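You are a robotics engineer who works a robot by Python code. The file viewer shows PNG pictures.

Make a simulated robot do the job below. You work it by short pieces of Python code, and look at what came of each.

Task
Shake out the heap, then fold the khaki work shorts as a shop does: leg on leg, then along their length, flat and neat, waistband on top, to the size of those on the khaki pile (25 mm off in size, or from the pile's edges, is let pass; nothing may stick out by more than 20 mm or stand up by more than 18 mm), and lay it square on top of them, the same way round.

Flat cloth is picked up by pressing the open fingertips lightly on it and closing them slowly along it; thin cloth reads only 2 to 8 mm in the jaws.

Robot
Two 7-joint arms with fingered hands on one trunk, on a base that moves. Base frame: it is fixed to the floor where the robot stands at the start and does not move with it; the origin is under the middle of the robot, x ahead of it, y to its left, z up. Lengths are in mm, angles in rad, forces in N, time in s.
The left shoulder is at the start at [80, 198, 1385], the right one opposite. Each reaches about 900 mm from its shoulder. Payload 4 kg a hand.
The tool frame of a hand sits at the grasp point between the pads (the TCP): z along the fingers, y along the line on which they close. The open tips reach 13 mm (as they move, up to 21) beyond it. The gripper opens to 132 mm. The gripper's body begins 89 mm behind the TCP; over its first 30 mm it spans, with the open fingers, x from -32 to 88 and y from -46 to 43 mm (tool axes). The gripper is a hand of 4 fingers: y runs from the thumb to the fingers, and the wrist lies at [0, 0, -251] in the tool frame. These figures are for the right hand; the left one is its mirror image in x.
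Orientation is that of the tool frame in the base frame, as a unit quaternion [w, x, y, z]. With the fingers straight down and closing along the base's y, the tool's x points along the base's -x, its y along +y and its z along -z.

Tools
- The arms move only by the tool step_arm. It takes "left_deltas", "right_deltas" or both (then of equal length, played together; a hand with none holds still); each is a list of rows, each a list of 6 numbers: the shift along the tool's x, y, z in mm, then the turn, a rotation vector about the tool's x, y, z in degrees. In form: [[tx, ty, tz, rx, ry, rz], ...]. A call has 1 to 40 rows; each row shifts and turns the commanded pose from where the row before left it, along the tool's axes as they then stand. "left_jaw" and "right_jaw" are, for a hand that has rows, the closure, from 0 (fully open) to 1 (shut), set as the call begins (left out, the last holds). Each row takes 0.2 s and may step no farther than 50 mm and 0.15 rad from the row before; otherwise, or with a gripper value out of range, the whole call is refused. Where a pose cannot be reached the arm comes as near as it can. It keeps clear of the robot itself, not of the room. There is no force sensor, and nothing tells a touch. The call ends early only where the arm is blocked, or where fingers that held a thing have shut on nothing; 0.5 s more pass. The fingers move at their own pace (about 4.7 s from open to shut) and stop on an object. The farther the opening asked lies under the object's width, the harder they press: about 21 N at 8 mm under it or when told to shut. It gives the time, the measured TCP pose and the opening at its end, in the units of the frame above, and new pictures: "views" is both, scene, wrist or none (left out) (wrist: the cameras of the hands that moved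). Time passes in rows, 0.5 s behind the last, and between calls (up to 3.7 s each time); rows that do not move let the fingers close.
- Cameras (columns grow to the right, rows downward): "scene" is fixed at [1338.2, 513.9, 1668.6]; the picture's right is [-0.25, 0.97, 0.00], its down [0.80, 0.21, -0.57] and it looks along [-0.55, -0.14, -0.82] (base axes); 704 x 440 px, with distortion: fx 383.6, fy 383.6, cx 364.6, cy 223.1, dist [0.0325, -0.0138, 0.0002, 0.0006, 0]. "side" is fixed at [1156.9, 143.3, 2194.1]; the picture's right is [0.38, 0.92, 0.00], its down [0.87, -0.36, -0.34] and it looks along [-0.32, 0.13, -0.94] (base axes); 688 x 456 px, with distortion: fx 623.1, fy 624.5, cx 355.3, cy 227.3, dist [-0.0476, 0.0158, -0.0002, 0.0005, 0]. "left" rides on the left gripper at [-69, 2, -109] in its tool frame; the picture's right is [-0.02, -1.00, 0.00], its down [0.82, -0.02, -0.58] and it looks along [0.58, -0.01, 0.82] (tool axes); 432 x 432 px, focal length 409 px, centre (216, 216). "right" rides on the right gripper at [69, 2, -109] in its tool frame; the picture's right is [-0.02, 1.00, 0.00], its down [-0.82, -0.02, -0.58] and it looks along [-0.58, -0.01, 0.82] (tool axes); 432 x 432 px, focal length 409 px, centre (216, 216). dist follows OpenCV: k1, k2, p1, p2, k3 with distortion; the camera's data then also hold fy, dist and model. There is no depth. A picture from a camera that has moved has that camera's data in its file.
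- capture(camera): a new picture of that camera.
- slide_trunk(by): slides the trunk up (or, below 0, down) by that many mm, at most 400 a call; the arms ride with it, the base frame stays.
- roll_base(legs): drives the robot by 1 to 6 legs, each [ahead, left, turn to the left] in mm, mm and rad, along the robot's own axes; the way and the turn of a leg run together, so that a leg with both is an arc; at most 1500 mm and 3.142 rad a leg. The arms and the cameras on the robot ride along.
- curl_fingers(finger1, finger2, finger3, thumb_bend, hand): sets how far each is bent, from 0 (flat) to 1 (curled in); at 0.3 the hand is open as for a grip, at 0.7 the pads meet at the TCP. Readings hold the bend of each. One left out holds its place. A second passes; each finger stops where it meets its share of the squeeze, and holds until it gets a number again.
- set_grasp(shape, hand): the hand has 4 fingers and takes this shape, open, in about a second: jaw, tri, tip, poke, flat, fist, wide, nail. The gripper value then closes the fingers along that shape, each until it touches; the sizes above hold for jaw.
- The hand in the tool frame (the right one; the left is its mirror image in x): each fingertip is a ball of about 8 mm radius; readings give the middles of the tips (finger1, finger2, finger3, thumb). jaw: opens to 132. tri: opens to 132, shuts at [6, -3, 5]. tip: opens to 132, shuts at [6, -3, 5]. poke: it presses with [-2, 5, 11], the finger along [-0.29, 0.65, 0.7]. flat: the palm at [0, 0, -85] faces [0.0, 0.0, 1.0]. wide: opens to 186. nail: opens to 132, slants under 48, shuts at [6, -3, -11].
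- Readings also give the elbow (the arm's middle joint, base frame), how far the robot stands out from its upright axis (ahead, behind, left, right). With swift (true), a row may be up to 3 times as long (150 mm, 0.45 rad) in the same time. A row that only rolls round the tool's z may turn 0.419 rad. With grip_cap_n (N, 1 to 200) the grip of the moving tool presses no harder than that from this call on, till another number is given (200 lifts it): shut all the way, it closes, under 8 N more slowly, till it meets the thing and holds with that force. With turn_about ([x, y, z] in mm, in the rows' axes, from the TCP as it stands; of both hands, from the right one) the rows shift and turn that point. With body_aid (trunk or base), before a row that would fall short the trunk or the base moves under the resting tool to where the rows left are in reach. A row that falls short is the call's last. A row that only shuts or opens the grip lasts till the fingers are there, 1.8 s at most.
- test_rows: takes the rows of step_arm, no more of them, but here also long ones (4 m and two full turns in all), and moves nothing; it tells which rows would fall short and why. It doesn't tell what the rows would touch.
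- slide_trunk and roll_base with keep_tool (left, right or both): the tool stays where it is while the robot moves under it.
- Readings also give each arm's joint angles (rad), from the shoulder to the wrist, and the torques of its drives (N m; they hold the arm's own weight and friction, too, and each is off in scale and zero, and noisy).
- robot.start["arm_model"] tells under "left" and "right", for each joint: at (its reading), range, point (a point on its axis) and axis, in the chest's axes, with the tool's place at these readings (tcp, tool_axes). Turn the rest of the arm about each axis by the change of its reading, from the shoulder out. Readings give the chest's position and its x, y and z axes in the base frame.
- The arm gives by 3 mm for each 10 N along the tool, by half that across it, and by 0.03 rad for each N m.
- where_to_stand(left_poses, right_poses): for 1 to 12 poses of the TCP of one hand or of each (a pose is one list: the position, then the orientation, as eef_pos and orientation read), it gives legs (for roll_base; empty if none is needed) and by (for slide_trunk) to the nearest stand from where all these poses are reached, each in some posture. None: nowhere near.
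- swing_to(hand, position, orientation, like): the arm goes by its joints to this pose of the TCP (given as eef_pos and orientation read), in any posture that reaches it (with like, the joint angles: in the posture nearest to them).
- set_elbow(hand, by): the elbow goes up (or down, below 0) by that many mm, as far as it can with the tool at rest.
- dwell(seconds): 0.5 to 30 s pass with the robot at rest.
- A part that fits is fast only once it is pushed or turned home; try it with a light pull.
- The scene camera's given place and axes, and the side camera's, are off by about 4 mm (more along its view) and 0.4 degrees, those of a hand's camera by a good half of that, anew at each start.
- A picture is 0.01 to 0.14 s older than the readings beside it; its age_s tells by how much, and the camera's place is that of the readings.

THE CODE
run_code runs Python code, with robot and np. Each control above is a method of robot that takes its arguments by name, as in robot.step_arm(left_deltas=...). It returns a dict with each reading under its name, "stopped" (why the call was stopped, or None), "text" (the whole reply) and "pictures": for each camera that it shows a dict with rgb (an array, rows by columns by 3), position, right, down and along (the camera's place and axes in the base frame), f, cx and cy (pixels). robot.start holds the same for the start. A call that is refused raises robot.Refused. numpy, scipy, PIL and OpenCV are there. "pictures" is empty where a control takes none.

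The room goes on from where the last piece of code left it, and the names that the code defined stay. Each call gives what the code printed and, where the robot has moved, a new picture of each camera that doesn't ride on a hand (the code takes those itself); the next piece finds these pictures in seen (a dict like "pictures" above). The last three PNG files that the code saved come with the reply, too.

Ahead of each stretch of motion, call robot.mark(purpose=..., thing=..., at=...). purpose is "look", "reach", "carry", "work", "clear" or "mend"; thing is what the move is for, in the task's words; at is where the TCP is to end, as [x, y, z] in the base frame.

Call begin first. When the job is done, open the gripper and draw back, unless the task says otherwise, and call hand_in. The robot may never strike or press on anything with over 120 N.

Request:
begin()

```text
The code runs in /workdir/runs/start0.
t: 0.0
left_eef_pos: [351.6, 396.6, 996.8]
left_orientation: [0.0, 0.0, 1.0, 0.001]
left_width: 131.9
left_shape: jaw
left_bend: [0.3, 0.3, 0.3, 0.3]
left_fingertips: [[-17.6, 73.7, 4.7], [17.8, 73.6, 5.1], [18.6, -74.1, 5.0], [-18.7, -74.5, 4.8]]
left_joint angles: [0.632, -0.71, 1.534, 1.124, 1.012, -2.538, 1.951]
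left_joint torques: [0.35, 6.26, 11.95, 7.28, 0.12, -0.05, -0.13]
left_elbow: [111.0, 220.0, 1170.0]
right_eef_pos: [316.8, 25.2, 980.4]
right_orientation: [-0.001, 0.001, 1.0, -0.001]
right_width: 131.9
right_shape: jaw
right_bend: [0.3, 0.3, 0.3, 0.3]
right_fingertips: [[18.2, 74.3, 5.1], [-17.6, 74.2, 4.5], [-17.0, -73.8, 5.2], [17.8, -74.1, 5.2]]
right_joint angles: [-0.756, -0.757, 1.501, 1.169, 2.178, 2.471, 1.365]
right_joint torques: [0.64, 5.1, 11.99, 5.97, 0.2, 0.2, 0.04]
right_elbow: [98.0, -181.0, 1164.0]
trunk travel left (down, up): [-794.0, 46.0]
robot x, y, heading: [-0.8, 0.0, 0.006]
stands out: [450.0, 280.0, 480.0, 360.0]
chest position: [1.3, 1.0, 1384.6]
chest axes: [[1.0, 0.0, -0.001], [0.0, 1.0, -0.0007], [0.001, 0.0007, 1.0]]
at 0 s; pictures: scene, side
```

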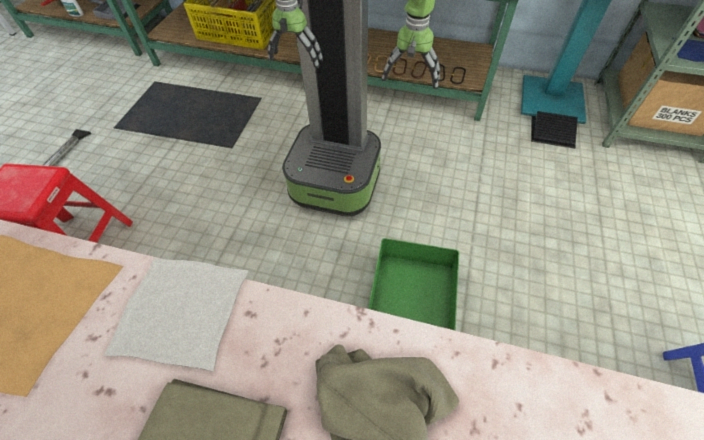

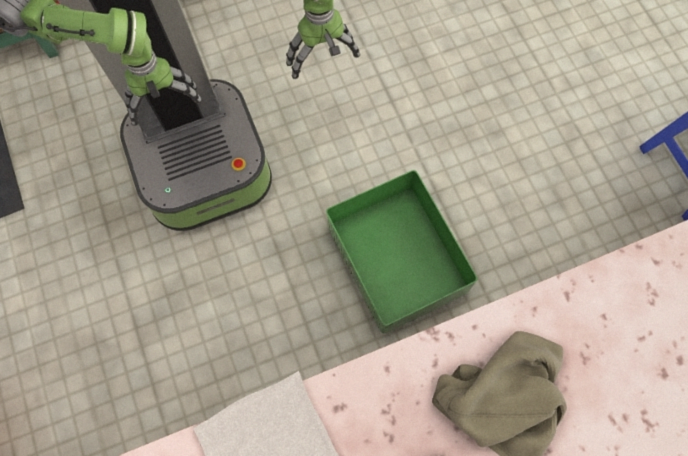

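```python
import numpy as np, cv2, json
from PIL import Image
print(robot.start.keys())
for k,v in robot.start.items():
    if k not in ('pictures','text'): print(k, v)
for c,p in robot.start['pictures'].items():
    print(c,{k:v for k,v in p.items() if k!='rgb'})
def save(rgb,name,s=2,box=None):
    im=Image.fromarray(rgb)
    if box: im=im.crop(box)
    im=im.resize((int(im.width*s),int(im.height*s)),Image.LANCZOS); im.save(name)
P=robot.start['pictures']
save(P['scene']['rgb'],'scene.png');save(P['side']['rgb'],'side.png')
```

```text
dict_keys(['stopped', 'text', 't', 'left_eef_pos', 'left_orientation', 'left_width', 'left_shape', 'left_bend', 'left_fingertips', 'left_joint angles', 'left_joint torques', 'left_elbow', 'right_eef_pos', 'right_orientation', 'right_width', 'right_shape', 'right_bend', 'right_fingertips', 'right_joint angles', 'right_joint torques', 'right_elbow', 'trunk travel left (down, up)', 'robot x, y, heading', 'stands out', 'chest position', 'chest axes', 'pictures', 'arm_model'])
stopped None
t 0.0
left_eef_pos [351.6, 396.6, 996.8]
left_orientation [0.0, 0.0, 1.0, 0.001]
left_width 131.9
left_shape jaw
left_bend [0.3, 0.3, 0.3, 0.3]
left_fingertips [[-17.6, 73.7, 4.7], [17.8, 73.6, 5.1], [18.6, -74.1, 5.0], [-18.7, -74.5, 4.8]]
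left_joint angles [0.632, -0.71, 1.534, 1.124, 1.012, -2.538, 1.951]
left_joint torques [0.35, 6.26, 11.95, 7.28, 0.12, -0.05, -0.13]
left_elbow [111.0, 220.0, 1170.0]
right_eef_pos [316.8, 25.2, 980.4]
right_orientation [-0.001, 0.001, 1.0, -0.001]
right_width 131.9
right_shape jaw
right_bend [0.3, 0.3, 0.3, 0.3]
right_fingertips [[18.2, 74.3, 5.1], [-17.6, 74.2, 4.5], [-17.0, -73.8, 5.2], [17.8, -74.1, 5.2]]
right_joint angles [-0.756, -0.757, 1.501, 1.169, 2.178, 2.471, 1.365]
right_joint torques [0.64, 5.1, 11.99, 5.97, 0.2, 0.2, 0.04]
right_elbow [98.0, -181.0, 1164.0]
trunk travel left (down, up) [-794.0, 46.0]
robot x, y, heading [-0.8, 0.0, 0.006]
stands out [450.0, 280.0, 480.0, 360.0]
chest position [1.3, 1.0, 1384.6]
chest axes [[1.0, 0.0, -0.001], [0.0, 1.0, -0.0007], [0.001, 0.0007, 1.0]]
arm_model {'left': {'at': [0.63163, -0.71052, 1.53467, 1.12452, 1.01299, -2.53806, 1.95198], 'range': [[-1.8675, 1.8675], [-1.15192, 2.16421], [-0.45379, 1.65806], [0.03491, 2.56563], [-2.86234, 2.86234], [-2.86234, 2.86234], [-3.00197, 3.00197]], 'point': [[78.6, 196.5, 100.4], [78.7, 196.6, 0.4], [-9.6, 132.0, -127.1], [109.7, 219.3, -214.5], [193.6, 280.7, -211.9], [349.2, 394.5, -135.1], [349.3, 394.7, -205.1]], 'axis': [[-0.001, -0.0007, 1.0], [0.5905, -0.807, 0.0], [0.5905, -0.807, 0.0], [0.5905, -0.807, 0.0], [-0.7498, -0.5486, -0.3699], [-0.3237, -0.8048, 0.4976], [-0.0018, -0.0025, 1.0]], 'slides': [False, False, False, False, False, False, False], 'tcp': [349.7, 395.2, -386.5], 'tool_axes': [[-1.0, 0.0008, -0.0018], [0.0008, 1.0, 0.0025], [0.0018, 0.0025, -1.0]]}, 'right': {'at': [-0.7552, -0.75765, 1.50133, 1.16972, 2.17887, 2.47174, 1.36415], 'range': [[-1.8675, 1.8675], [-1.15192, 2.16421], [-0.45379, 1.65806], [0.03491, 2.56563], [-2.86234, 2.86234], [-2.86234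, 2.86234], [-3.00197, 3.00197]], 'point': [[78.6, -198.6, 100.1], [78.7, -198.5, 0.1], [-5.3, -277.5, -122.1], [96.9, -181.3, -221.1], [172.7, -110.0, -222.1], [314.9, 23.9, -152.2], [314.9, 23.9, -222.2]], 'axis': [[0.001, 0.0007, -1.0], [0.6854, -0.7281, 0.0002], [0.6854, -0.7281, 0.0002], [0.6854, -0.7281, 0.0002], [0.6855, 0.6454, 0.3371], [0.1783, 0.8471, -0.5006], [-0.0003, -0.0004, -1.0]], 'slides': [False, False, False, False, False, False, False], 'tcp': [314.9, 23.8, -403.5], 'tool_axes': [[-1.0, 0.0009, 0.0003], [0.0009, 1.0, -0.0004], [-0.0003, -0.0004, -1.0]]}}
scene {'position': array([1338.2,  513.9, 1668.6]), 'right': array([-0.2535,  0.9673,  0.    ]), 'down': array([ 0.7957,  0.2085, -0.5686]), 'along': array([-0.55  , -0.1441, -0.8226]), 'f': 383.6, 'cx': 364.6, 'cy': 223.1, 'fy': 383.6, 'dist': array([ 0.0325, -0.0138,  0.0002,  0.0006,  0.    ]), 'model': 'radial', 'age_s': 0.041}
right {'position': array([ 248.4,   26.8, 1089.8]), 'right': array([ 0.0268,  0.9997, -0.0022]), 'down': array([ 0.8175, -0.0207,  0.5755]), 'along': array([ 0.5753, -0.0172, -0.8178]), 'f': 408.7, 'cx': 216.0, 'cy': 216.0, 'age_s': 0.029}
left {'position': array([ 421.5,  397. , 1105.7]), 'right': array([ 2.390e-02, -9.997e-01, -9.000e-04]), 'down': array([-0.8159, -0.02  ,  0.5779]), 'along': array([-0.5778, -0.013 , -0.8161]), 'f': 408.7, 'cx': 216.0, 'cy': 216.0, 'age_s': 0.02}
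side {'position': array([1156.9,  143.3, 2194.1]), 'right': array([0.3827, 0.9239, 0.    ]), 'down': array([ 0.8684, -0.3597, -0.3413]), 'along': array([-0.3153,  0.1306, -0.94  ]), 'f': 623.1, 'cx': 355.3, 'cy': 227.3, 'fy': 624.5, 'dist': array([-0.0476,  0.0158, -0.0002,  0.0005,  0.    ]), 'model': 'radial', 'age_s': 0.049}
at 0 s; pictures: scene.png, side.png
```

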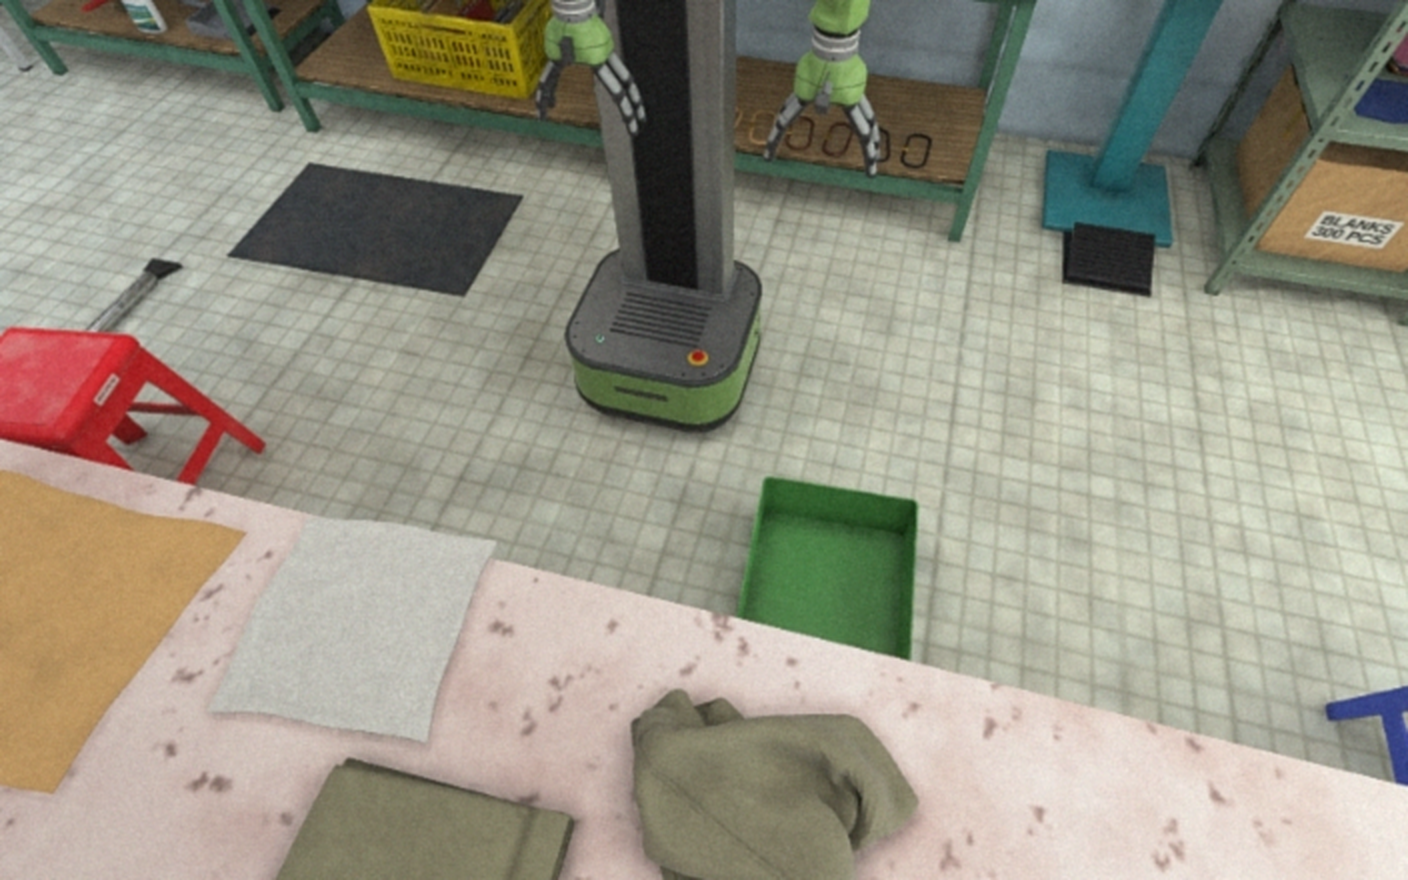

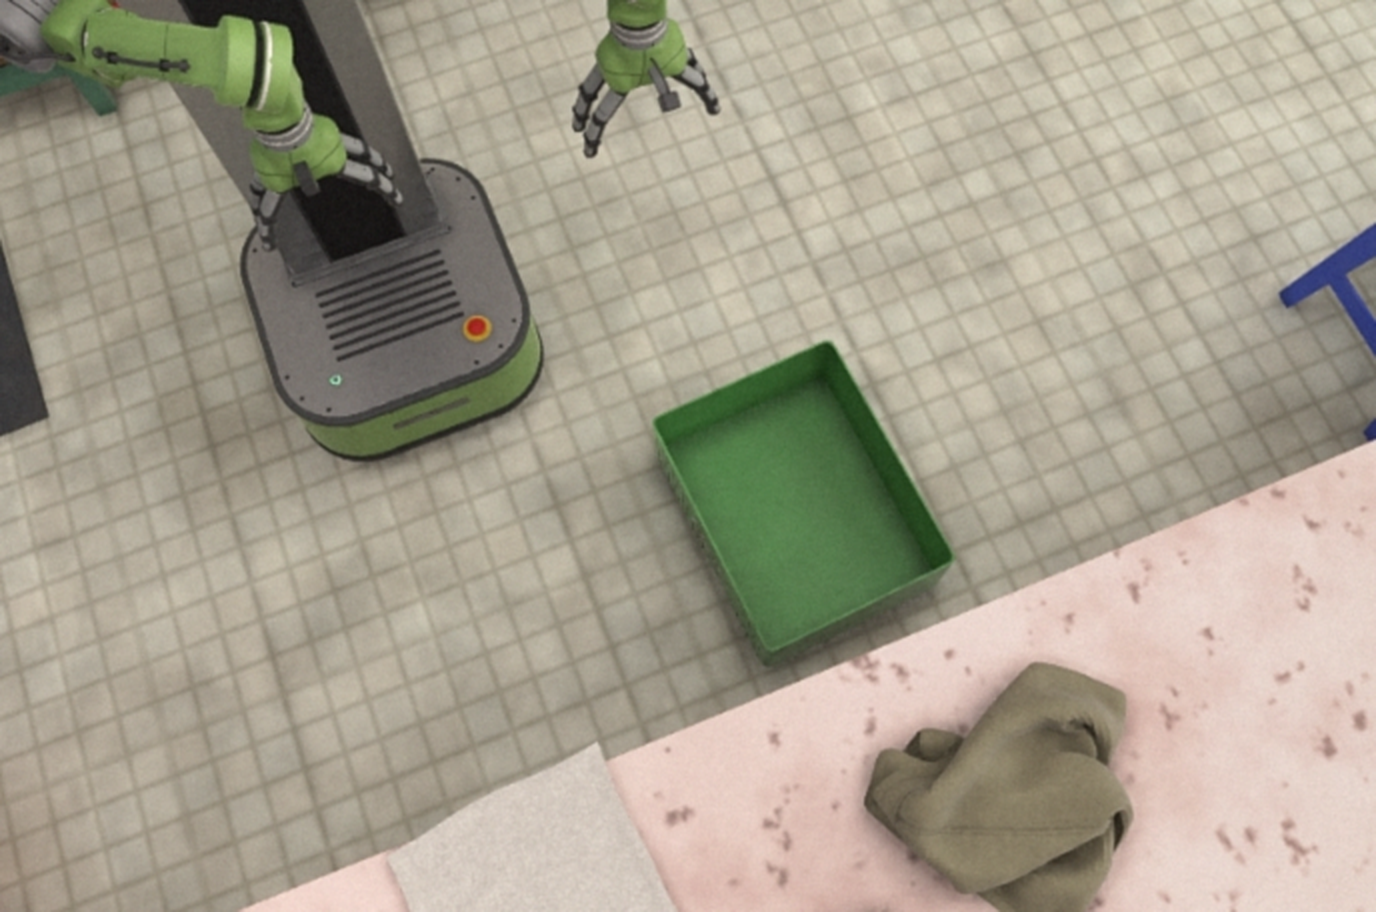

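```python
def ray(p,u,v):
    fy=p.get('fy',p['f'])
    K=np.array([[p['f'],0,p['cx']],[0,fy,p['cy']],[0,0,1.]])
    d=np.array(p.get('dist',np.zeros(5)),float)
    xy=cv2.undistortPoints(np.array([[[u,v]]],float),K,d)[0,0]
    r=np.array(p['right'])*xy[0]+np.array(p['down'])*xy[1]+np.array(p['along'])
    return np.array(p['position'],float), r/np.linalg.norm(r)
def onz(p,u,v,z):
    o,r=ray(p,u,v); return o+r*(z-o[2])/r[2]
def tri(*obs):
    A=np.zeros((3,3));b=np.zeros(3);rs=[]
    for p,u,v in obs:
        o,r=ray(p,u,v);M=np.eye(3)-np.outer(r,r);A+=M;b+=M@o;rs.append((o,M))
    x=np.linalg.solve(A,b)
    return x.round(1),[round(float(np.linalg.norm(M@(x-o))),1) for o,M in rs]
def proj(p,X):
    X=np.atleast_2d(np.array(X,float))-np.array(p['position'])
    x=X@np.array(p['right']);y=X@np.array(p['down']);z=X@np.array(p['along'])
    a=x/z;b=y/z
    d=p.get('dist',np.zeros(5));r2=a*a+b*b
    k=1+d[0]*r2+d[1]*r2**2+d[4]*r2**3
    a2=a*k+2*d[2]*a*b+d[3]*(r2+2*a*a);b2=b*k+d[2]*(r2+2*b*b)+2*d[3]*a*b
    return np.stack([p['f']*a2+p['cx'],p.get('fy',p['f'])*b2+p['cy']],-1),z
S=P['scene'];D=P['side']
for n,a,b in [('greycorner',(497,541),(597,743)),('stain1',(500,628),(678,816)),('stain2',(612,626),(774,738)),('stain3',(791,661),(950,654)),('stain4',(1038,813),(1283,676)),('stain5',(1216,793),(1362,476)),('stain6',(989,727),(1135,592)),('crate1',(766,479),(655,421)),('crate2',(917,501),(830,342)),('heap',(918,800),(1126,693))]:
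    print(n,tri((S,a[0]/2-.25,a[1]/2-.25),(D,b[0]/2-.25,b[1]/2-.25)))
save(P['left']['rgb'],'l.png');save(P['right']['rgb'],'r.png')
```

```text
greycorner (array([945.9,  88.6, 742.7]), [2.6, 2.6])
stain1 (array([1057. ,  143.8,  741.9]), [3.3, 3.3])
stain2 (array([1018.2,  278.3,  738.2]), [3.2, 3.2])
stain3 (array([1008.4,  506.9,  745.3]), [2.2, 2.2])
stain4 (array([1178.2,  711.2, 1040. ]), [2.5, 2.5])
stain5 (array([1033.7,  990.3,  819.5]), [40.4, 40.4])
stain6 (array([1026.4,  744.7,  745.9]), [1.5, 1.5])
crate1 (array([373.7, 356.5, 133.5]), [7.4, 7.4])
crate2 (array([355.2, 705. , 147.5]), [4.7, 4.7])
heap (array([1128.6,  671.7,  759.5]), [1.5, 1.5])
at 0 s; pictures: l.png, r.png
```

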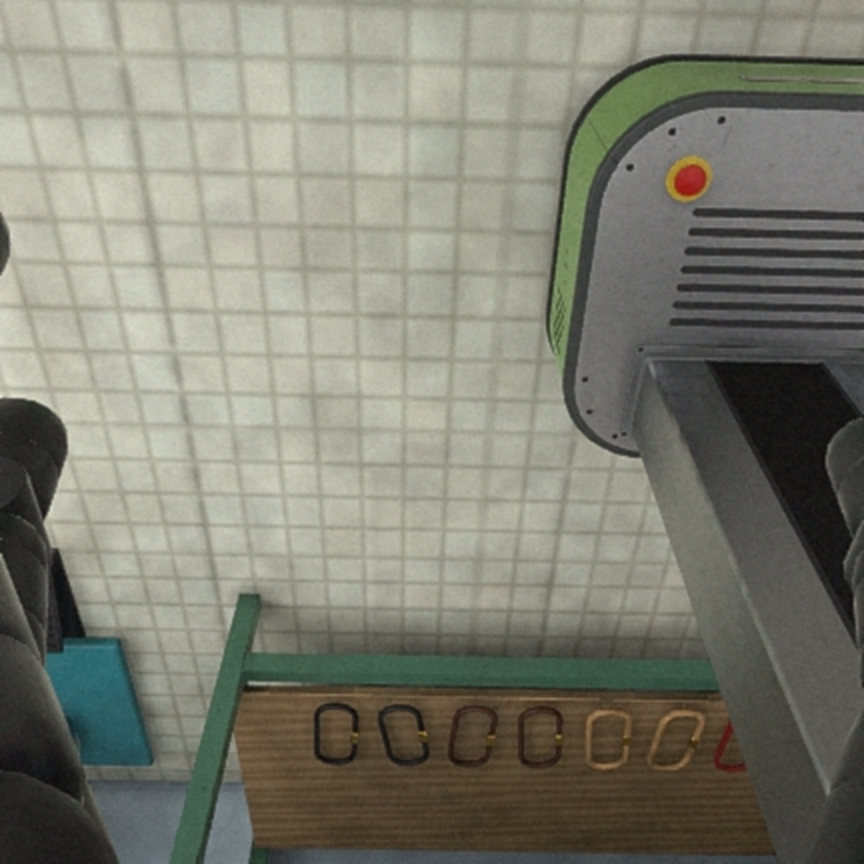

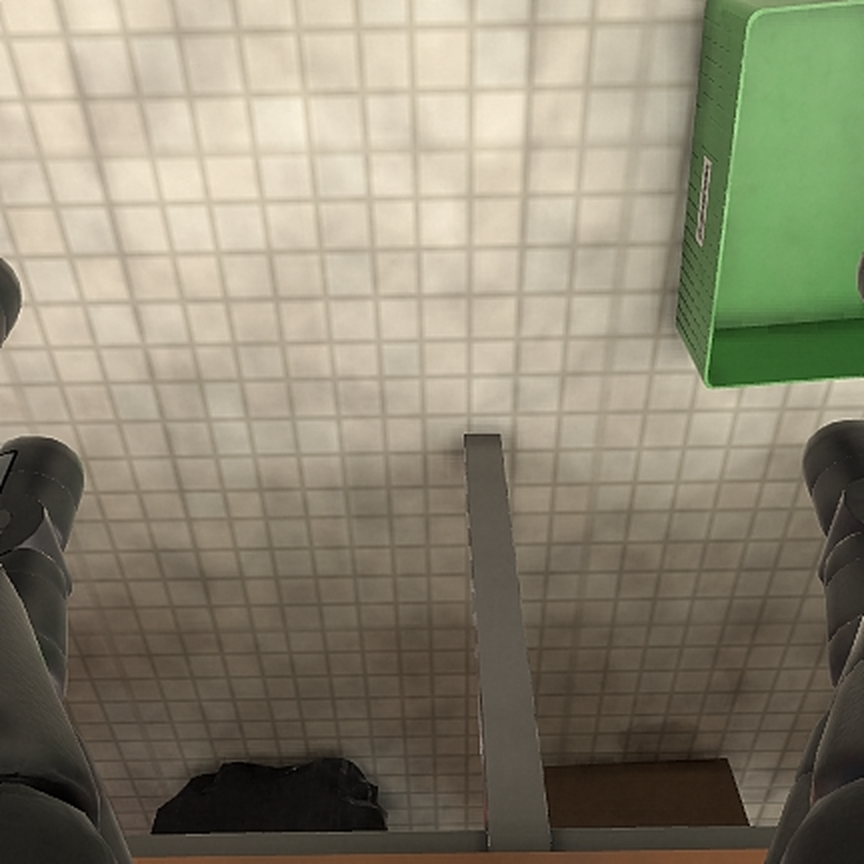

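```python
from PIL import ImageDraw
def ortho(p,z,x0,x1,y0,y1,s=1.0,grid=100,name=None):
    # view as robot sees: up = +x, right = -y
    W=int((y1-y0)*s);H=int((x1-x0)*s)
    yy=y1-(np.arange(W)+.5)/s; xx=x1-(np.arange(H)+.5)/s
    X,Y=np.meshgrid(xx,yy,indexing='ij')
    uv,dep=proj(p,np.stack([X.ravel(),Y.ravel(),np.full(X.size,z)],-1))
    uv[dep<=1]=-1000
    uv=np.clip(uv,-2000,3000)
    m=uv.reshape(H,W,2).astype(np.float32)
    im=cv2.remap(p['rgb'],m[...,0],m[...,1],cv2.INTER_CUBIC)
    if grid:
        I=Image.fromarray(im);d=ImageDraw.Draw(I,'RGBA')
        for x in range(int(np.ceil(x0/grid))*grid,int(x1)+1,grid):
            r=(x1-x)*s;d.line([(0,r),(W,r)],fill=(0,0,255,60));d.text((2,r-11),str(x),fill=(0,0,255,255))
        for y in range(int(np.ceil(y0/grid))*grid,int(y1)+1,grid):
            c=(y1-y)*s;d.line([(c,0),(c,H)],fill=(0,0,255,60));d.text((c+2,2),str(y),fill=(255,0,0,255))
        im=np.array(I)
    if name: Image.fromarray(im).save(name)
    return im
ortho(S,742,800,1600,-700,1300,0.75,name='a.png')
ortho(D,742,800,1600,-700,1300,0.75,name='b.png')
ortho(D,0,-400,1300,-700,1500,0.5,name='c.png');
R0=P['right']
print('leg foot',onz(R0,232,217,0),onz(R0,250,217,0))
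print('crate', onz(R0,339,165,0), onz(R0,354,193,140))
for a in [(766,479),(917,501)]: print(onz(S,a[0]/2,a[1]/2,140))
for a in [(655,421),(830,342),(951,560),(769,652)]: print(onz(D,a[0]/2,a[1]/2,140))
```

```text
leg foot [1020.35613443   56.0126681     0.        ] [1021.83980052  114.77008825    0.        ]
crate [837.6311757  377.19906057   0.        ] [849.29419692 385.67726358 140.        ]
[384.93526551 353.61880961 140.        ]
[354.91115403 703.2950142  140.        ]
[371.85831202 361.87952837 140.        ]
[350.47427906 711.7667786  140.        ]
[800.91209036 734.2492391  140.        ]
[826.43728103 385.10748969 140.        ]
at 0 s; pictures: a.png, b.png, c.png
```

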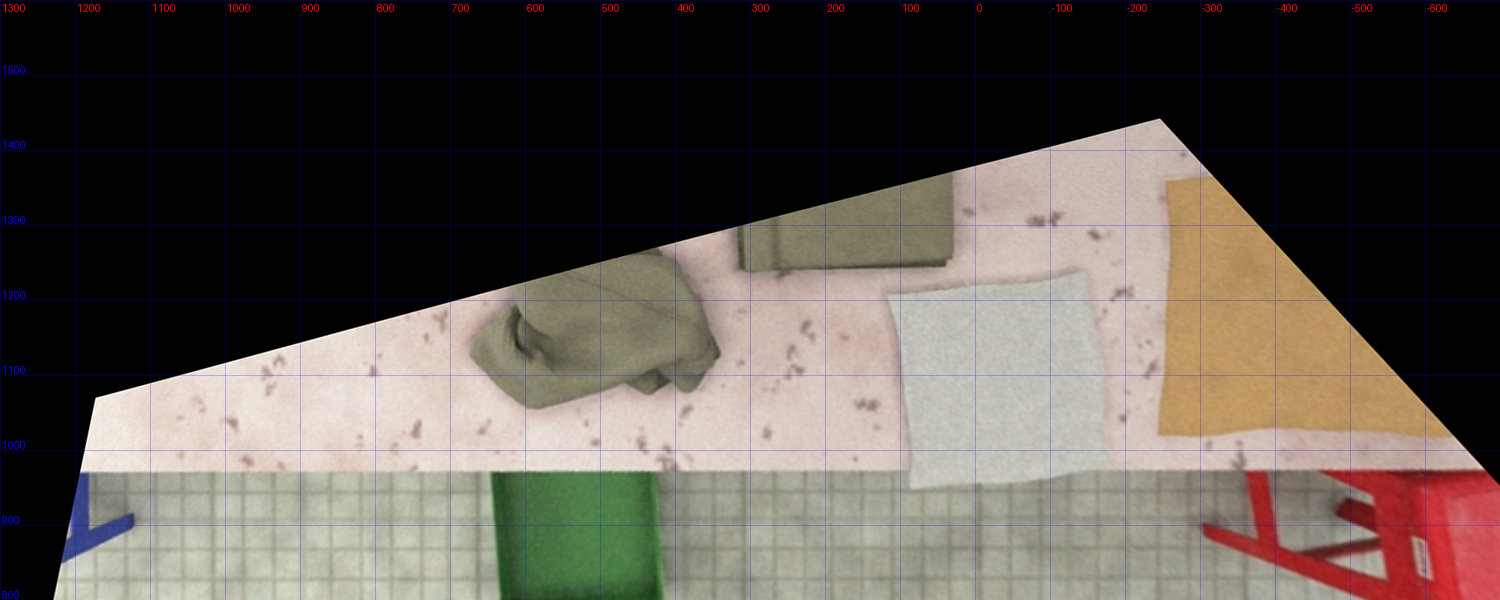

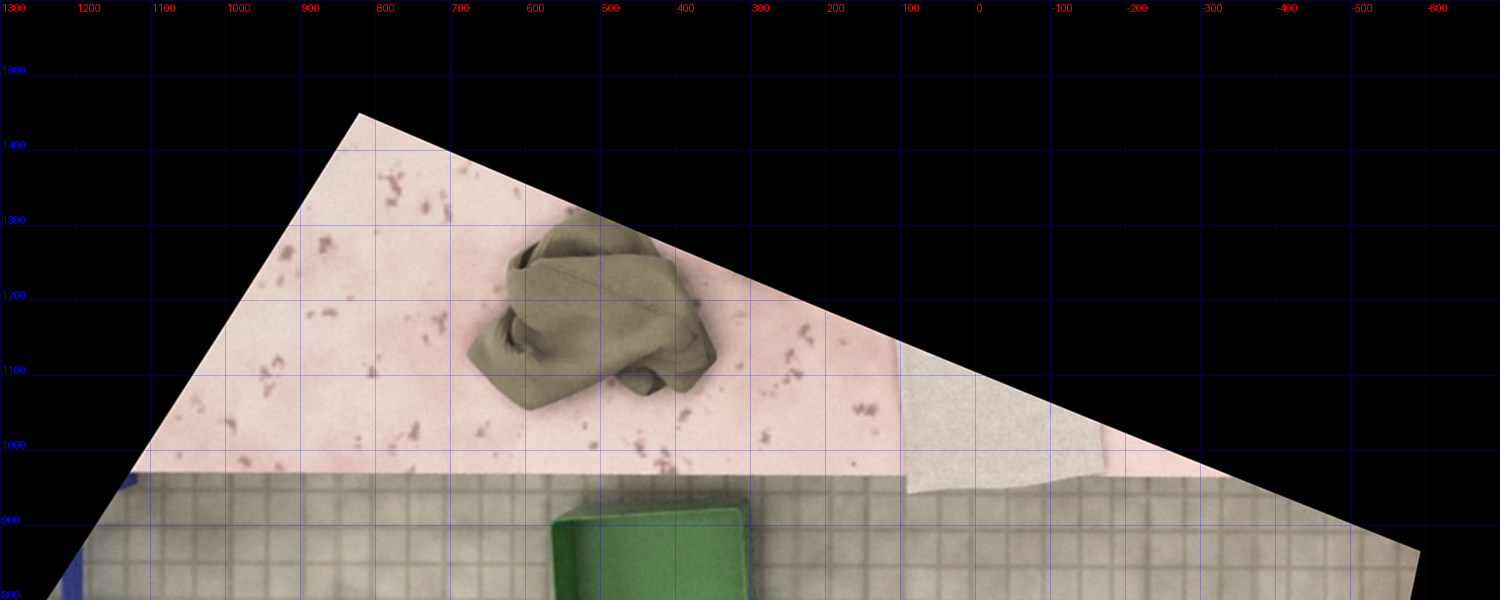

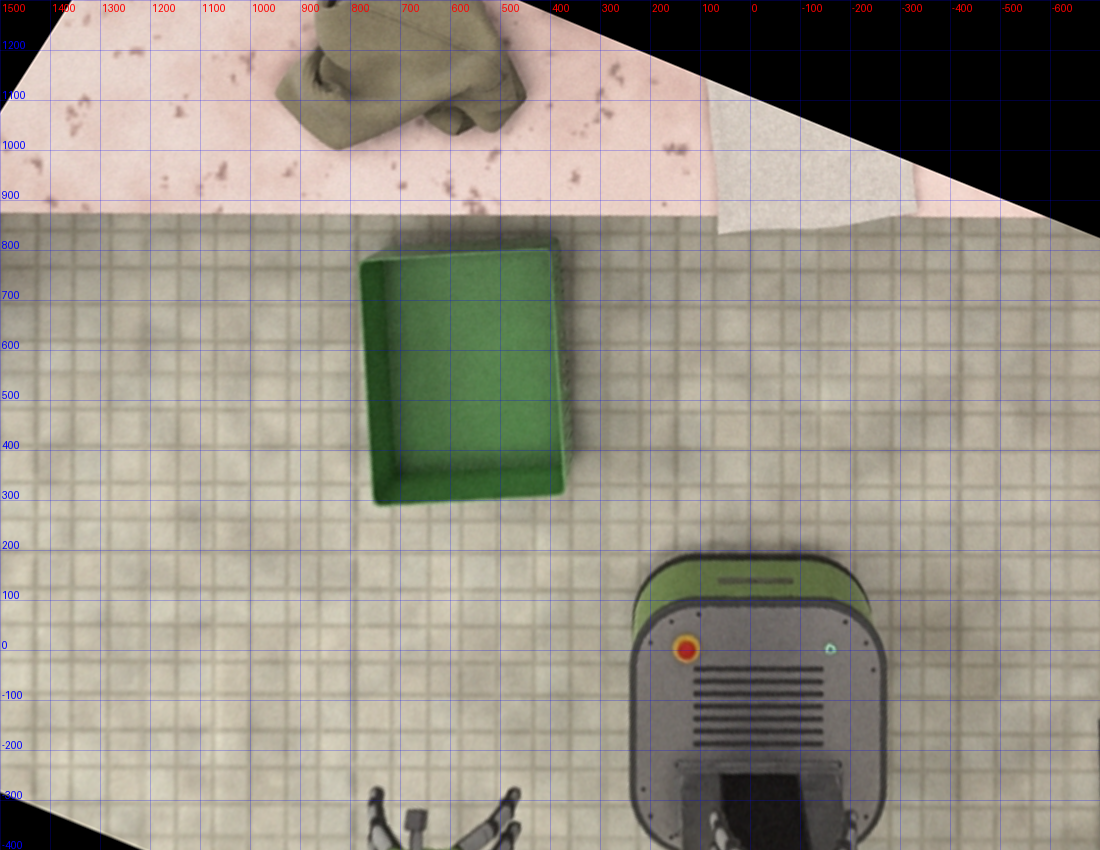

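```python
ortho(S,0,-1000,1100,-900,2100,0.45,grid=200,name='a.png')
print('stool foot',tri((S,1330/2,711/2),(D,1285/2,299/2)))
print('estop',tri((S,698/2,356/2),(D,477/2,327/2)))
print('col corner',tri((S,727/2,293/2),(D,440/2,226/2)),tri((S,626/2,280/2),(D,296/2,274/2)))
save(D['rgb'],'b.png',5,(420,320,590,456))
save(S['rgb'],'c.png',4,(120,330,470,440))
```

```text
stool foot (array([ 553.1, 1625. ,   -6.7]), [3.5, 3.5])
estop (array([133.6, 124.9, 238.4]), [7.1, 7.1])
col corner (array([-87.8, 133.4, 239.3]), [0.9, 0.9]) (array([-102.9, -144.6,  212.7]), [9.9, 9.9])
at 0 s; pictures: a.png, b.png, c.png
```

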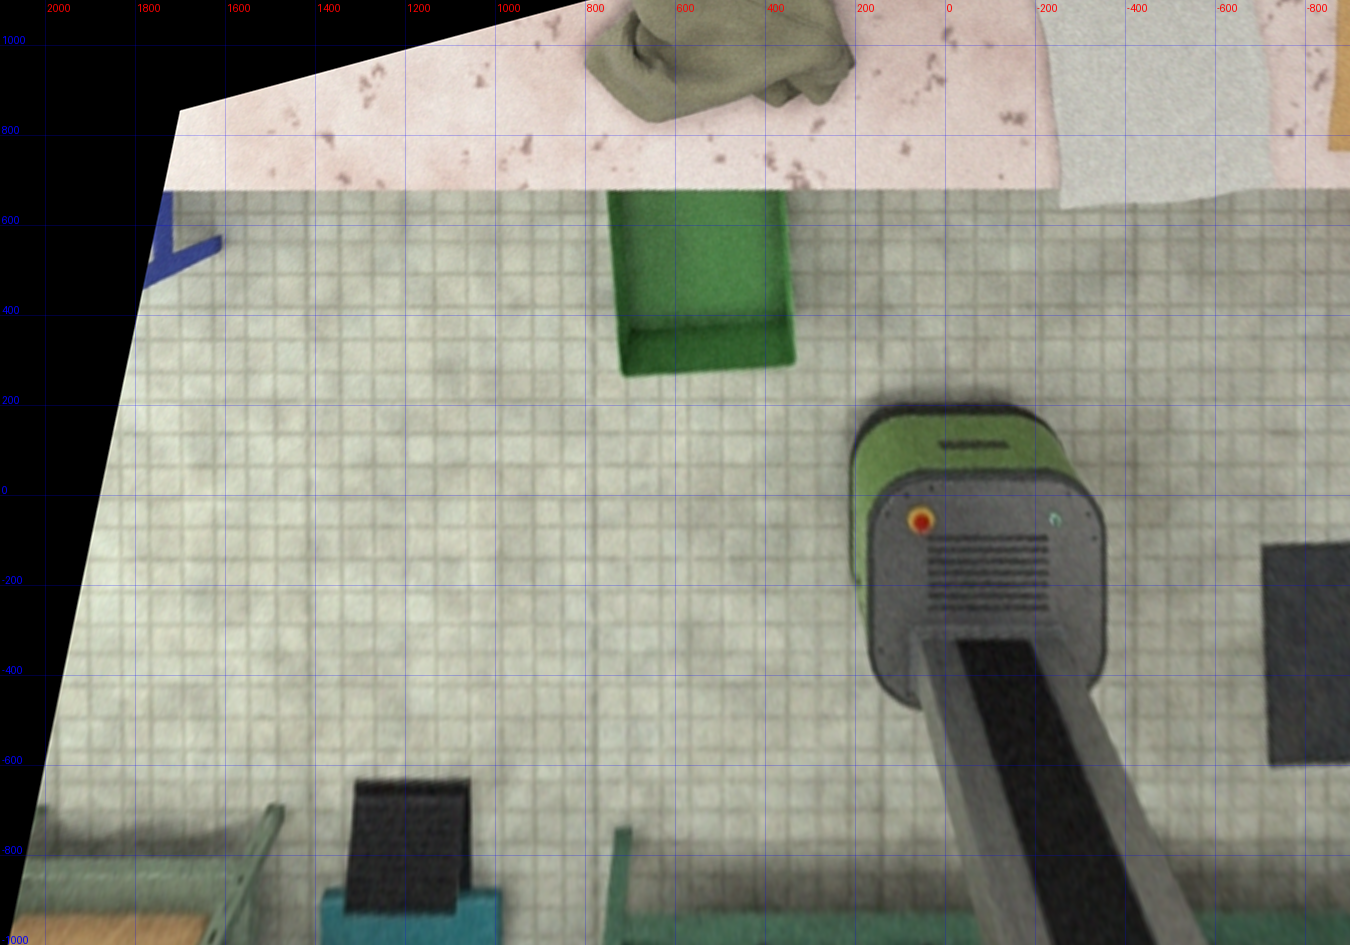

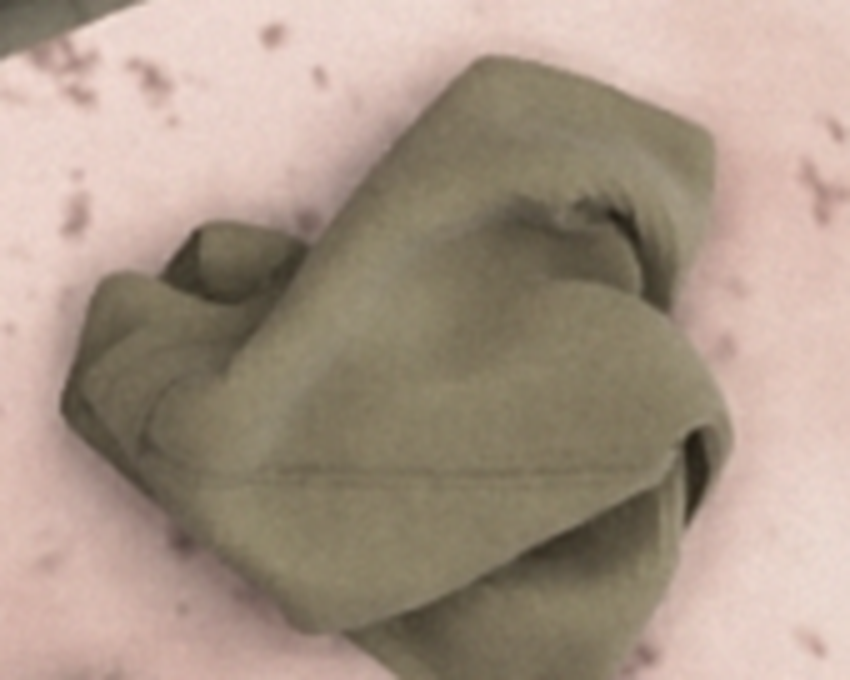

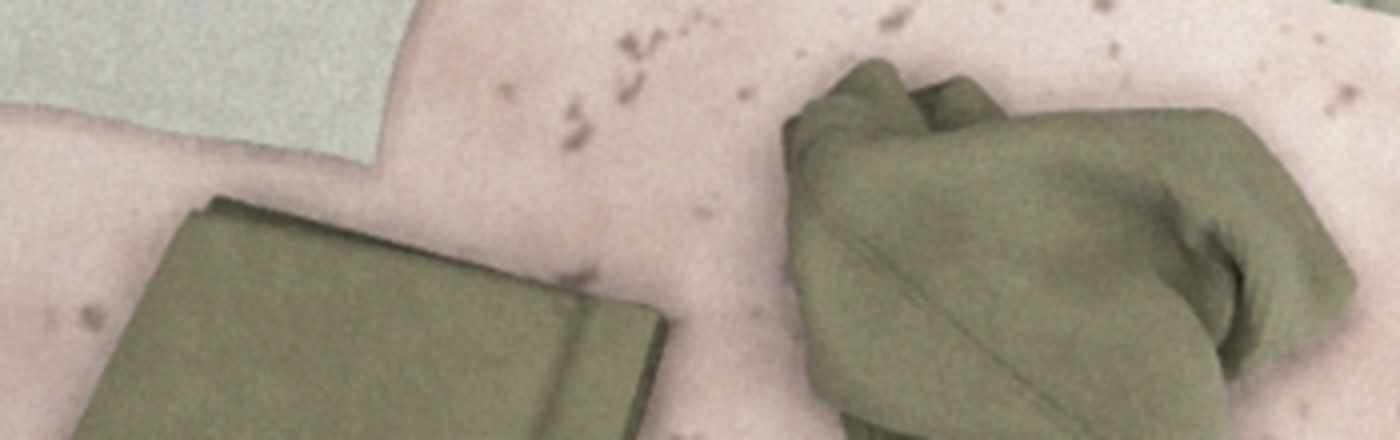

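```python
from scipy.spatial.transform import Rotation as Rot, Slerp
from scipy.optimize import least_squares
AM=robot.start['arm_model']
def rodr(a,t):
    a=np.array(a,float);a/=np.linalg.norm(a)
    K=np.array([[0,-a[2],a[1]],[a[2],0,-a[0]],[-a[1],a[0],0]])
    return np.eye(3)+np.sin(t)*K+(1-np.cos(t))*K@K
def fk(h,q,pts=False):
    m=AM[h];R=np.eye(3);t=np.zeros(3);ps=[];ax=[]
    for i in range(7):
        p=np.array(m['point'][i]);ps.append(R@p+t);ax.append(R@np.array(m['axis'][i]))
        Ri=rodr(m['axis'][i],q[i]-m['at'][i]);t=R@(p-Ri@p)+t;R=R@Ri
    pos=R@np.array(m['tcp'])+t;RR=R@np.array(m['tool_axes']).T
    return (pos,RR,np.array(ps),np.array(ax)) if pts else (pos,RR)
def ik(h,pos,Rt,q0,it=60):
    rg=np.array(AM[h]['range']);q=np.array(q0,float)
    for _ in range(it):
        p,R,ps,ax=fk(h,q,True)
        e=np.r_[pos-p,200*Rot.from_matrix(Rt@R.T).as_rotvec()]
        if np.linalg.norm(e)<.5:break
        J=np.vstack([np.cross(ax,p-ps).T,200*ax.T])
        free=np.ones(7)
        for k in range(2):
            Jf=J*free
            dq=Jf.T@np.linalg.solve(Jf@Jf.T+100*np.eye(6),e)
            bad=((q<=rg[:,0]+.021)&(dq<0))|((q>=rg[:,1]-.021)&(dq>0))
            if not bad.any():break
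            free[bad]=0
        dq*=min(1,.3/np.abs(dq).max())
        q=np.clip(q+dq,rg[:,0]+.02,rg[:,1]-.02)
    return q,np.linalg.norm(e)
def Rz(a): return Rot.from_euler('z',a,degrees=True).as_matrix()
def Ry(a): return Rot.from_euler('y',a,degrees=True).as_matrix()
def Rx(a): return Rot.from_euler('x',a,degrees=True).as_matrix()
DOWN=np.diag([-1.,1,-1])
def q2R(q): return Rot.from_quat([q[1],q[2],q[3],q[0]]).as_matrix()
def R2q(R):
    q=Rot.from_matrix(R).as_quat();return [q[3],q[0],q[1],q[2]]
# reach map, right arm, hand down, chest frame
for zc in (1385,1250,1150):
  print('chest z',zc)
  for x in range(750,50,-100):
    row=''
    for y in range(500,-801,-100):
        q,e=ik('right',np.array([x,y,745-zc]),DOWN,AM['right']['at'])
        row+=' %5.1f'%q[6] if e<2 else '     .'
    print(x,row)
```

```text
chest z 1385
750      .     .     .     .     .     .     .     .     .     .     .     .     .     .
650      .     .     .     .     .     .     .     .     .     .     .     .     .     .
550      .     .     .     .     .   1.6   1.4   1.1   1.0   0.8     .     .     .     .
450      .     .     .     .   1.8   1.6   1.3   1.1   0.8   0.6   0.5     .     .     .
350      .     .     .   2.1   1.9   1.7   1.4   1.1   0.7   0.5   0.3   0.2     .     .
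250      .     .     .   2.3   2.1   1.9   1.6   1.1   0.6   0.2   0.0  -0.0     .     .
150      .     .   2.6   2.5   2.4   2.3   2.1   1.1   0.2  -0.2  -0.3  -0.3  -0.2     .
chest z 1250
750      .     .     .     .     .     .     .     .     .     .     .     .     .     .
650      .     .     .     .     .     .   1.2   1.1   0.9     .     .     .     .     .
550      .     .     .     .   1.6   1.4   1.1   0.9   0.7   0.6   0.5     .     .     .
450      .     .     .   1.8   1.6   1.4   1.1   0.9   0.6   0.4   0.3   0.2     .     .
350      .     .   2.1   1.9   1.7   1.5   1.2   0.9   0.5   0.3   0.1  -0.0  -0.0     .
250      .     .   2.2   2.0   1.9   1.7   1.4   0.9   0.3  -0.0  -0.2  -0.3  -0.3     .
150      .     .   2.3   2.2   2.1   2.1   1.8   0.9  -0.1  -0.4  -0.6  -0.6  -0.5     .
chest z 1150
750      .     .     .     .     .     .     .     .     .     .     .     .     .     .
650      .     .     .     .     .   1.3   1.1   0.9   0.7   0.6     .     .     .     .
550      .     .     .   1.7   1.4   1.2   1.0   0.8   0.6   0.4   0.3   0.3     .     .
450      .     .   1.9   1.6   1.4   1.2   0.9   0.7   0.5   0.2   0.1   0.0   0.1     .
350      .     .   1.9   1.7   1.5   1.3   1.0   0.7   0.3   0.1  -0.1  -0.2  -0.2     .
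250      .   2.3   2.0   1.8   1.6   1.5   1.0   0.5  -0.0  -0.3  -0.4  -0.5  -0.4  -0.3
150      .   2.4   2.1   2.0   1.9   1.8   1.4     .  -0.5  -0.8  -0.9  -0.9  -0.7  -0.5
at 0 s; pictures: none, as the robot has not moved
```

```python
ST={'last':robot.start}
CMD={}
def sync(r,hands=('left','right')):
    for h in hands: CMD[h]=(np.array(r[h+'_eef_pos'],float),q2R(r[h+'_orientation']))
sync(robot.start)
def path(h,wps,step=40.,rstep=0.13,n=None,start=None):
    """wps: list of (pos,R or None); gives dense poses"""
    p,R=start if start is not None else CMD[h];out=[]
    for k,w in enumerate(wps):
        p2=np.array(w[0],float);R2=R if w[1] is None else w[1]
        rv=Rot.from_matrix(R.T@R2).as_rotvec()
        m=w[2] if len(w)>2 else max(1,int(np.ceil(max(np.linalg.norm(p2-p)/step,np.linalg.norm(rv)/rstep))))
        for i in range(1,m+1): out.append((p+(p2-p)*i/m,R@Rot.from_rotvec(rv*i/m).as_matrix()))
        p,R=p2,R2
    return out
def rows(h,poses,start=None):
    p,R=start if start is not None else CMD[h];out=[]
    for p2,R2 in poses:
        out.append([float(v) for v in np.r_[R.T@(p2-p),np.degrees(Rot.from_matrix(R.T@R2).as_rotvec())]]);p,R=p2,R2
    return out
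def pad(L,Rr):
    if L and Rr:
        n=max(len(L),len(Rr));L=L+[L[-1]]*(n-len(L));Rr=Rr+[Rr[-1]]*(n-len(Rr))
    return L,Rr
def test(L=None,Rr=None):
    L,Rr=pad(L,Rr);kw={}
    if L: kw['left_deltas']=rows('left',L)
    if Rr: kw['right_deltas']=rows('right',Rr)
    r=robot.test_rows(**kw);print(r['text']);return r
def show(r):
    print('t',r['t'],'stopped',r['stopped'],'base',r['robot x, y, heading'],'chest',r['chest position'])
    for h in ('left','right'):
        p,R=CMD[h];e=np.degrees(np.linalg.norm(Rot.from_matrix(R.T@q2R(r[h+'_orientation'])).as_rotvec()))
        print(' ',h,r[h+'_eef_pos'],'err',(np.array(r[h+'_eef_pos'])-p).round(1),round(e,1),'w',r[h+'_width'],'q',np.round(r[h+'_joint angles'],2).tolist(),'elb',r[h+'_elbow'])
def go(L=None,Rr=None,lj=None,rj=None,quiet=False,**kw):
    L,Rr=pad(L,Rr);n=len(L or Rr);i=0
    while i<n:
        a=dict(kw)
        if L: a['left_deltas']=rows('left',L[i:i+40])
        if Rr: a['right_deltas']=rows('right',Rr[i:i+40])
        if lj is not None:a['left_jaw']=lj
        if rj is not None:a['right_jaw']=rj
        r=robot.step_arm(**a);ST['last']=r
        if L: CMD['left']=L[i:i+40][-1]
        if Rr: CMD['right']=Rr[i:i+40][-1]
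        i+=40
        if r['stopped']:
            print(r['text']);break
    if not quiet: show(r)
    return r
def cap(c):
    r=robot.capture(camera=c);return r['pictures'][c]
def ori(yaw=0,lean=0,ldir=0):
    """fingers down, turned by yaw about z; then the fingertips lean by `lean` degrees toward azimuth ldir"""
    return Rz(ldir)@Ry(-lean)@Rz(-ldir)@Rz(yaw)@DOWN
L=path('left',[([620,230,1300],ori(0,80,0),14)])
Rr=path('right',[([380,-280,1080],ori(0,0),14)])
test(L,Rr);
```

```text
right hand would fall short: row 10, 11, 12, 13, 14 (row 10: joint 3, 6 at its end (1 is at the shoulder); short by 13.0 mm and 0.0 rad; no clear posture reaches the last pose from here; it does with the base -71.0 mm ahead and 71.0 to the left; it does with the tool turned by [-0.524, 0.0, 0.0] rad about the base axes; with body_aid the robot looks for a place from which the rows are in reach)
left fingertips at the last pose, as now bent (base frame): [[627.0, 303.0, 1318.0], [621.0, 303.0, 1282.0], [621.0, 155.0, 1282.0], [627.0, 155.0, 1318.0]]
right fingertips at the last pose, as now bent (base frame): [[361.0, -207.0, 1075.0], [397.0, -207.0, 1075.0], [397.0, -355.0, 1075.0], [361.0, -355.0, 1075.0]]
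at 0 s; pictures: scene, side
```

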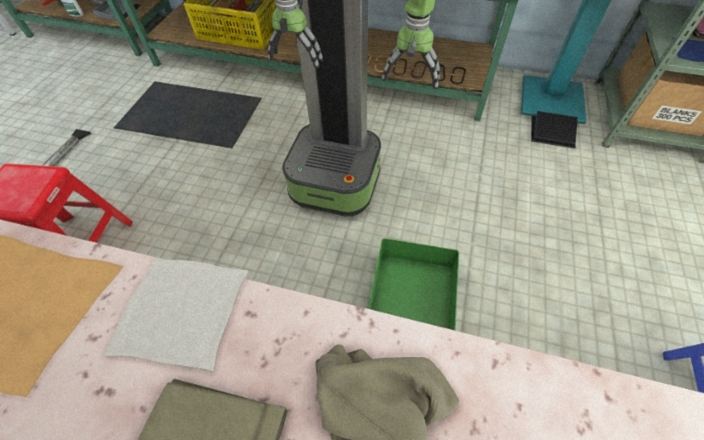

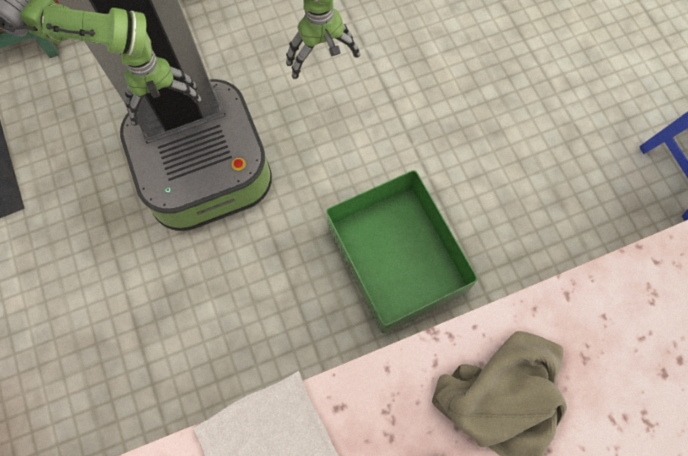

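```python
def feas(h,pos,R,seeds=None):
    best=(None,1e9)
    for q0 in seeds or [AM[h]['at']]:
        q,e=ik(h,np.array(pos,float),R,q0,it=50)
        if e<best[1]:best=(q,e)
        if e<1:break
    return best
for lean in (0,20,45,70,90):
  print('lean',lean,' r=',list(range(100,901,100)))
  for dz in range(100,-801,-100):
    row=''
    for r_ in range(100,901,100):
        q,e=feas('right',[80+r_,-198,dz],ori(0,lean,0))
        row+=' #' if e<2 else ' .'
    print('%5d'%dz,row)
```

```text
lean 0  r= [100, 200, 300, 400, 500, 600, 700, 800, 900]
  100  . . . . . . . . .
    0  . . . . . . . . .
 -100  . . . . . # . . .
 -200  . . . . # # . . .
 -300  . . . . # # . . .
 -400  # # # # # # . . .
 -500  # # # # # . . . .
 -600  # # # # # . . . .
 -700  # # # # . . . . .
 -800  . # . . . . . . .
lean 20  r= [100, 200, 300, 400, 500, 600, 700, 800, 900]
  100  . . . . . # . . .
    0  . . . . . # . . .
 -100  . . . . . # # . .
 -200  . . . . # # # . .
 -300  . # # # # # # . .
 -400  . # # # # # # . .
 -500  # # # # # # . . .
 -600  # # # # # # . . .
 -700  # . # # . . . . .
 -800  # . . . . . . . .
lean 45  r= [100, 200, 300, 400, 500, 600, 700, 800, 900]
  100  . . . . . # # . .
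    0  . . . . # # # # .
 -100  . . # # # # # # .
 -200  . . # # # # # # .
 -300  . . # # # # # # .
 -400  . . # # # # # . .
 -500  . # . # # # . . .
 -600  . # . . . . . . .
 -700  . # # # # . . . .
 -800  . . . . . . . . .
lean 70  r= [100, 200, 300, 400, 500, 600, 700, 800, 900]
  100  . . . # # # # # .
    0  . . # # # # # # .
 -100  . . . # # # # # .
 -200  . . . # # # # . .
 -300  . . . . # . . . .
 -400  . . # . . # # # .
 -500  . . # # # # # . .
 -600  . . . . . . . . .
 -700  . . . . . . . . .
 -800  . . . . . . . . .
lean 90  r= [100, 200, 300, 400, 500, 600, 700, 800, 900]
  100  . . # # # # # . .
    0  . . . # # # # . .
 -100  . . . # # # . . .
 -200  . . . . . . # # .
 -300  . . # # # # # . .
 -400  . . . . . . . . .
 -500  . . . . . . . . .
 -600  . . . . . . . . .
 -700  . . . . . . . . .
 -800  . . . . . . . . .
at 0 s; pictures: none, as the robot has not moved
```

```python
L=path('left',[([640,300,1330],ori(0,80,0),12)])
t=test(L,None)
if 'short' not in t['text']:
    robot.mark(purpose='look',thing='table, heap and khaki pile',at=[640,300,1330])
    r=go(L,None)
    A1=cap('left');save(A1['rgb'],'a.png',2.2)
    ortho(A1,742,900,2000,-400,1000,0.9,name='b.png')
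```

```text
every row is in reach
left fingertips at the last pose, as now bent (base frame): [[647.0, 374.0, 1348.0], [640.0, 374.0, 1312.0], [640.0, 226.0, 1313.0], [647.0, 226.0, 1348.0]]
t 3.5 stopped None base [-0.8, 0.0, 0.006] chest [2.2, 0.9, 1381.2]
  left [639.5, 299.2, 1330.3] err [-0.5 -0.8  0.3] 0.4 w 131.9 q [0.32, -0.3, 1.27, 1.5, 0.72, -1.31, 1.73] elb [184.0, 232.0, 1156.0]
  right [317.4, 25.2, 980.3] err [ 0.6  0.  -0.1] 0.1 w 131.9 q [-0.76, -0.77, 1.53, 1.15, 2.18, 2.47, 1.36] elb [98.0, -180.0, 1164.0]
at 4 s; pictures: scene, side, a.png, b.png
```

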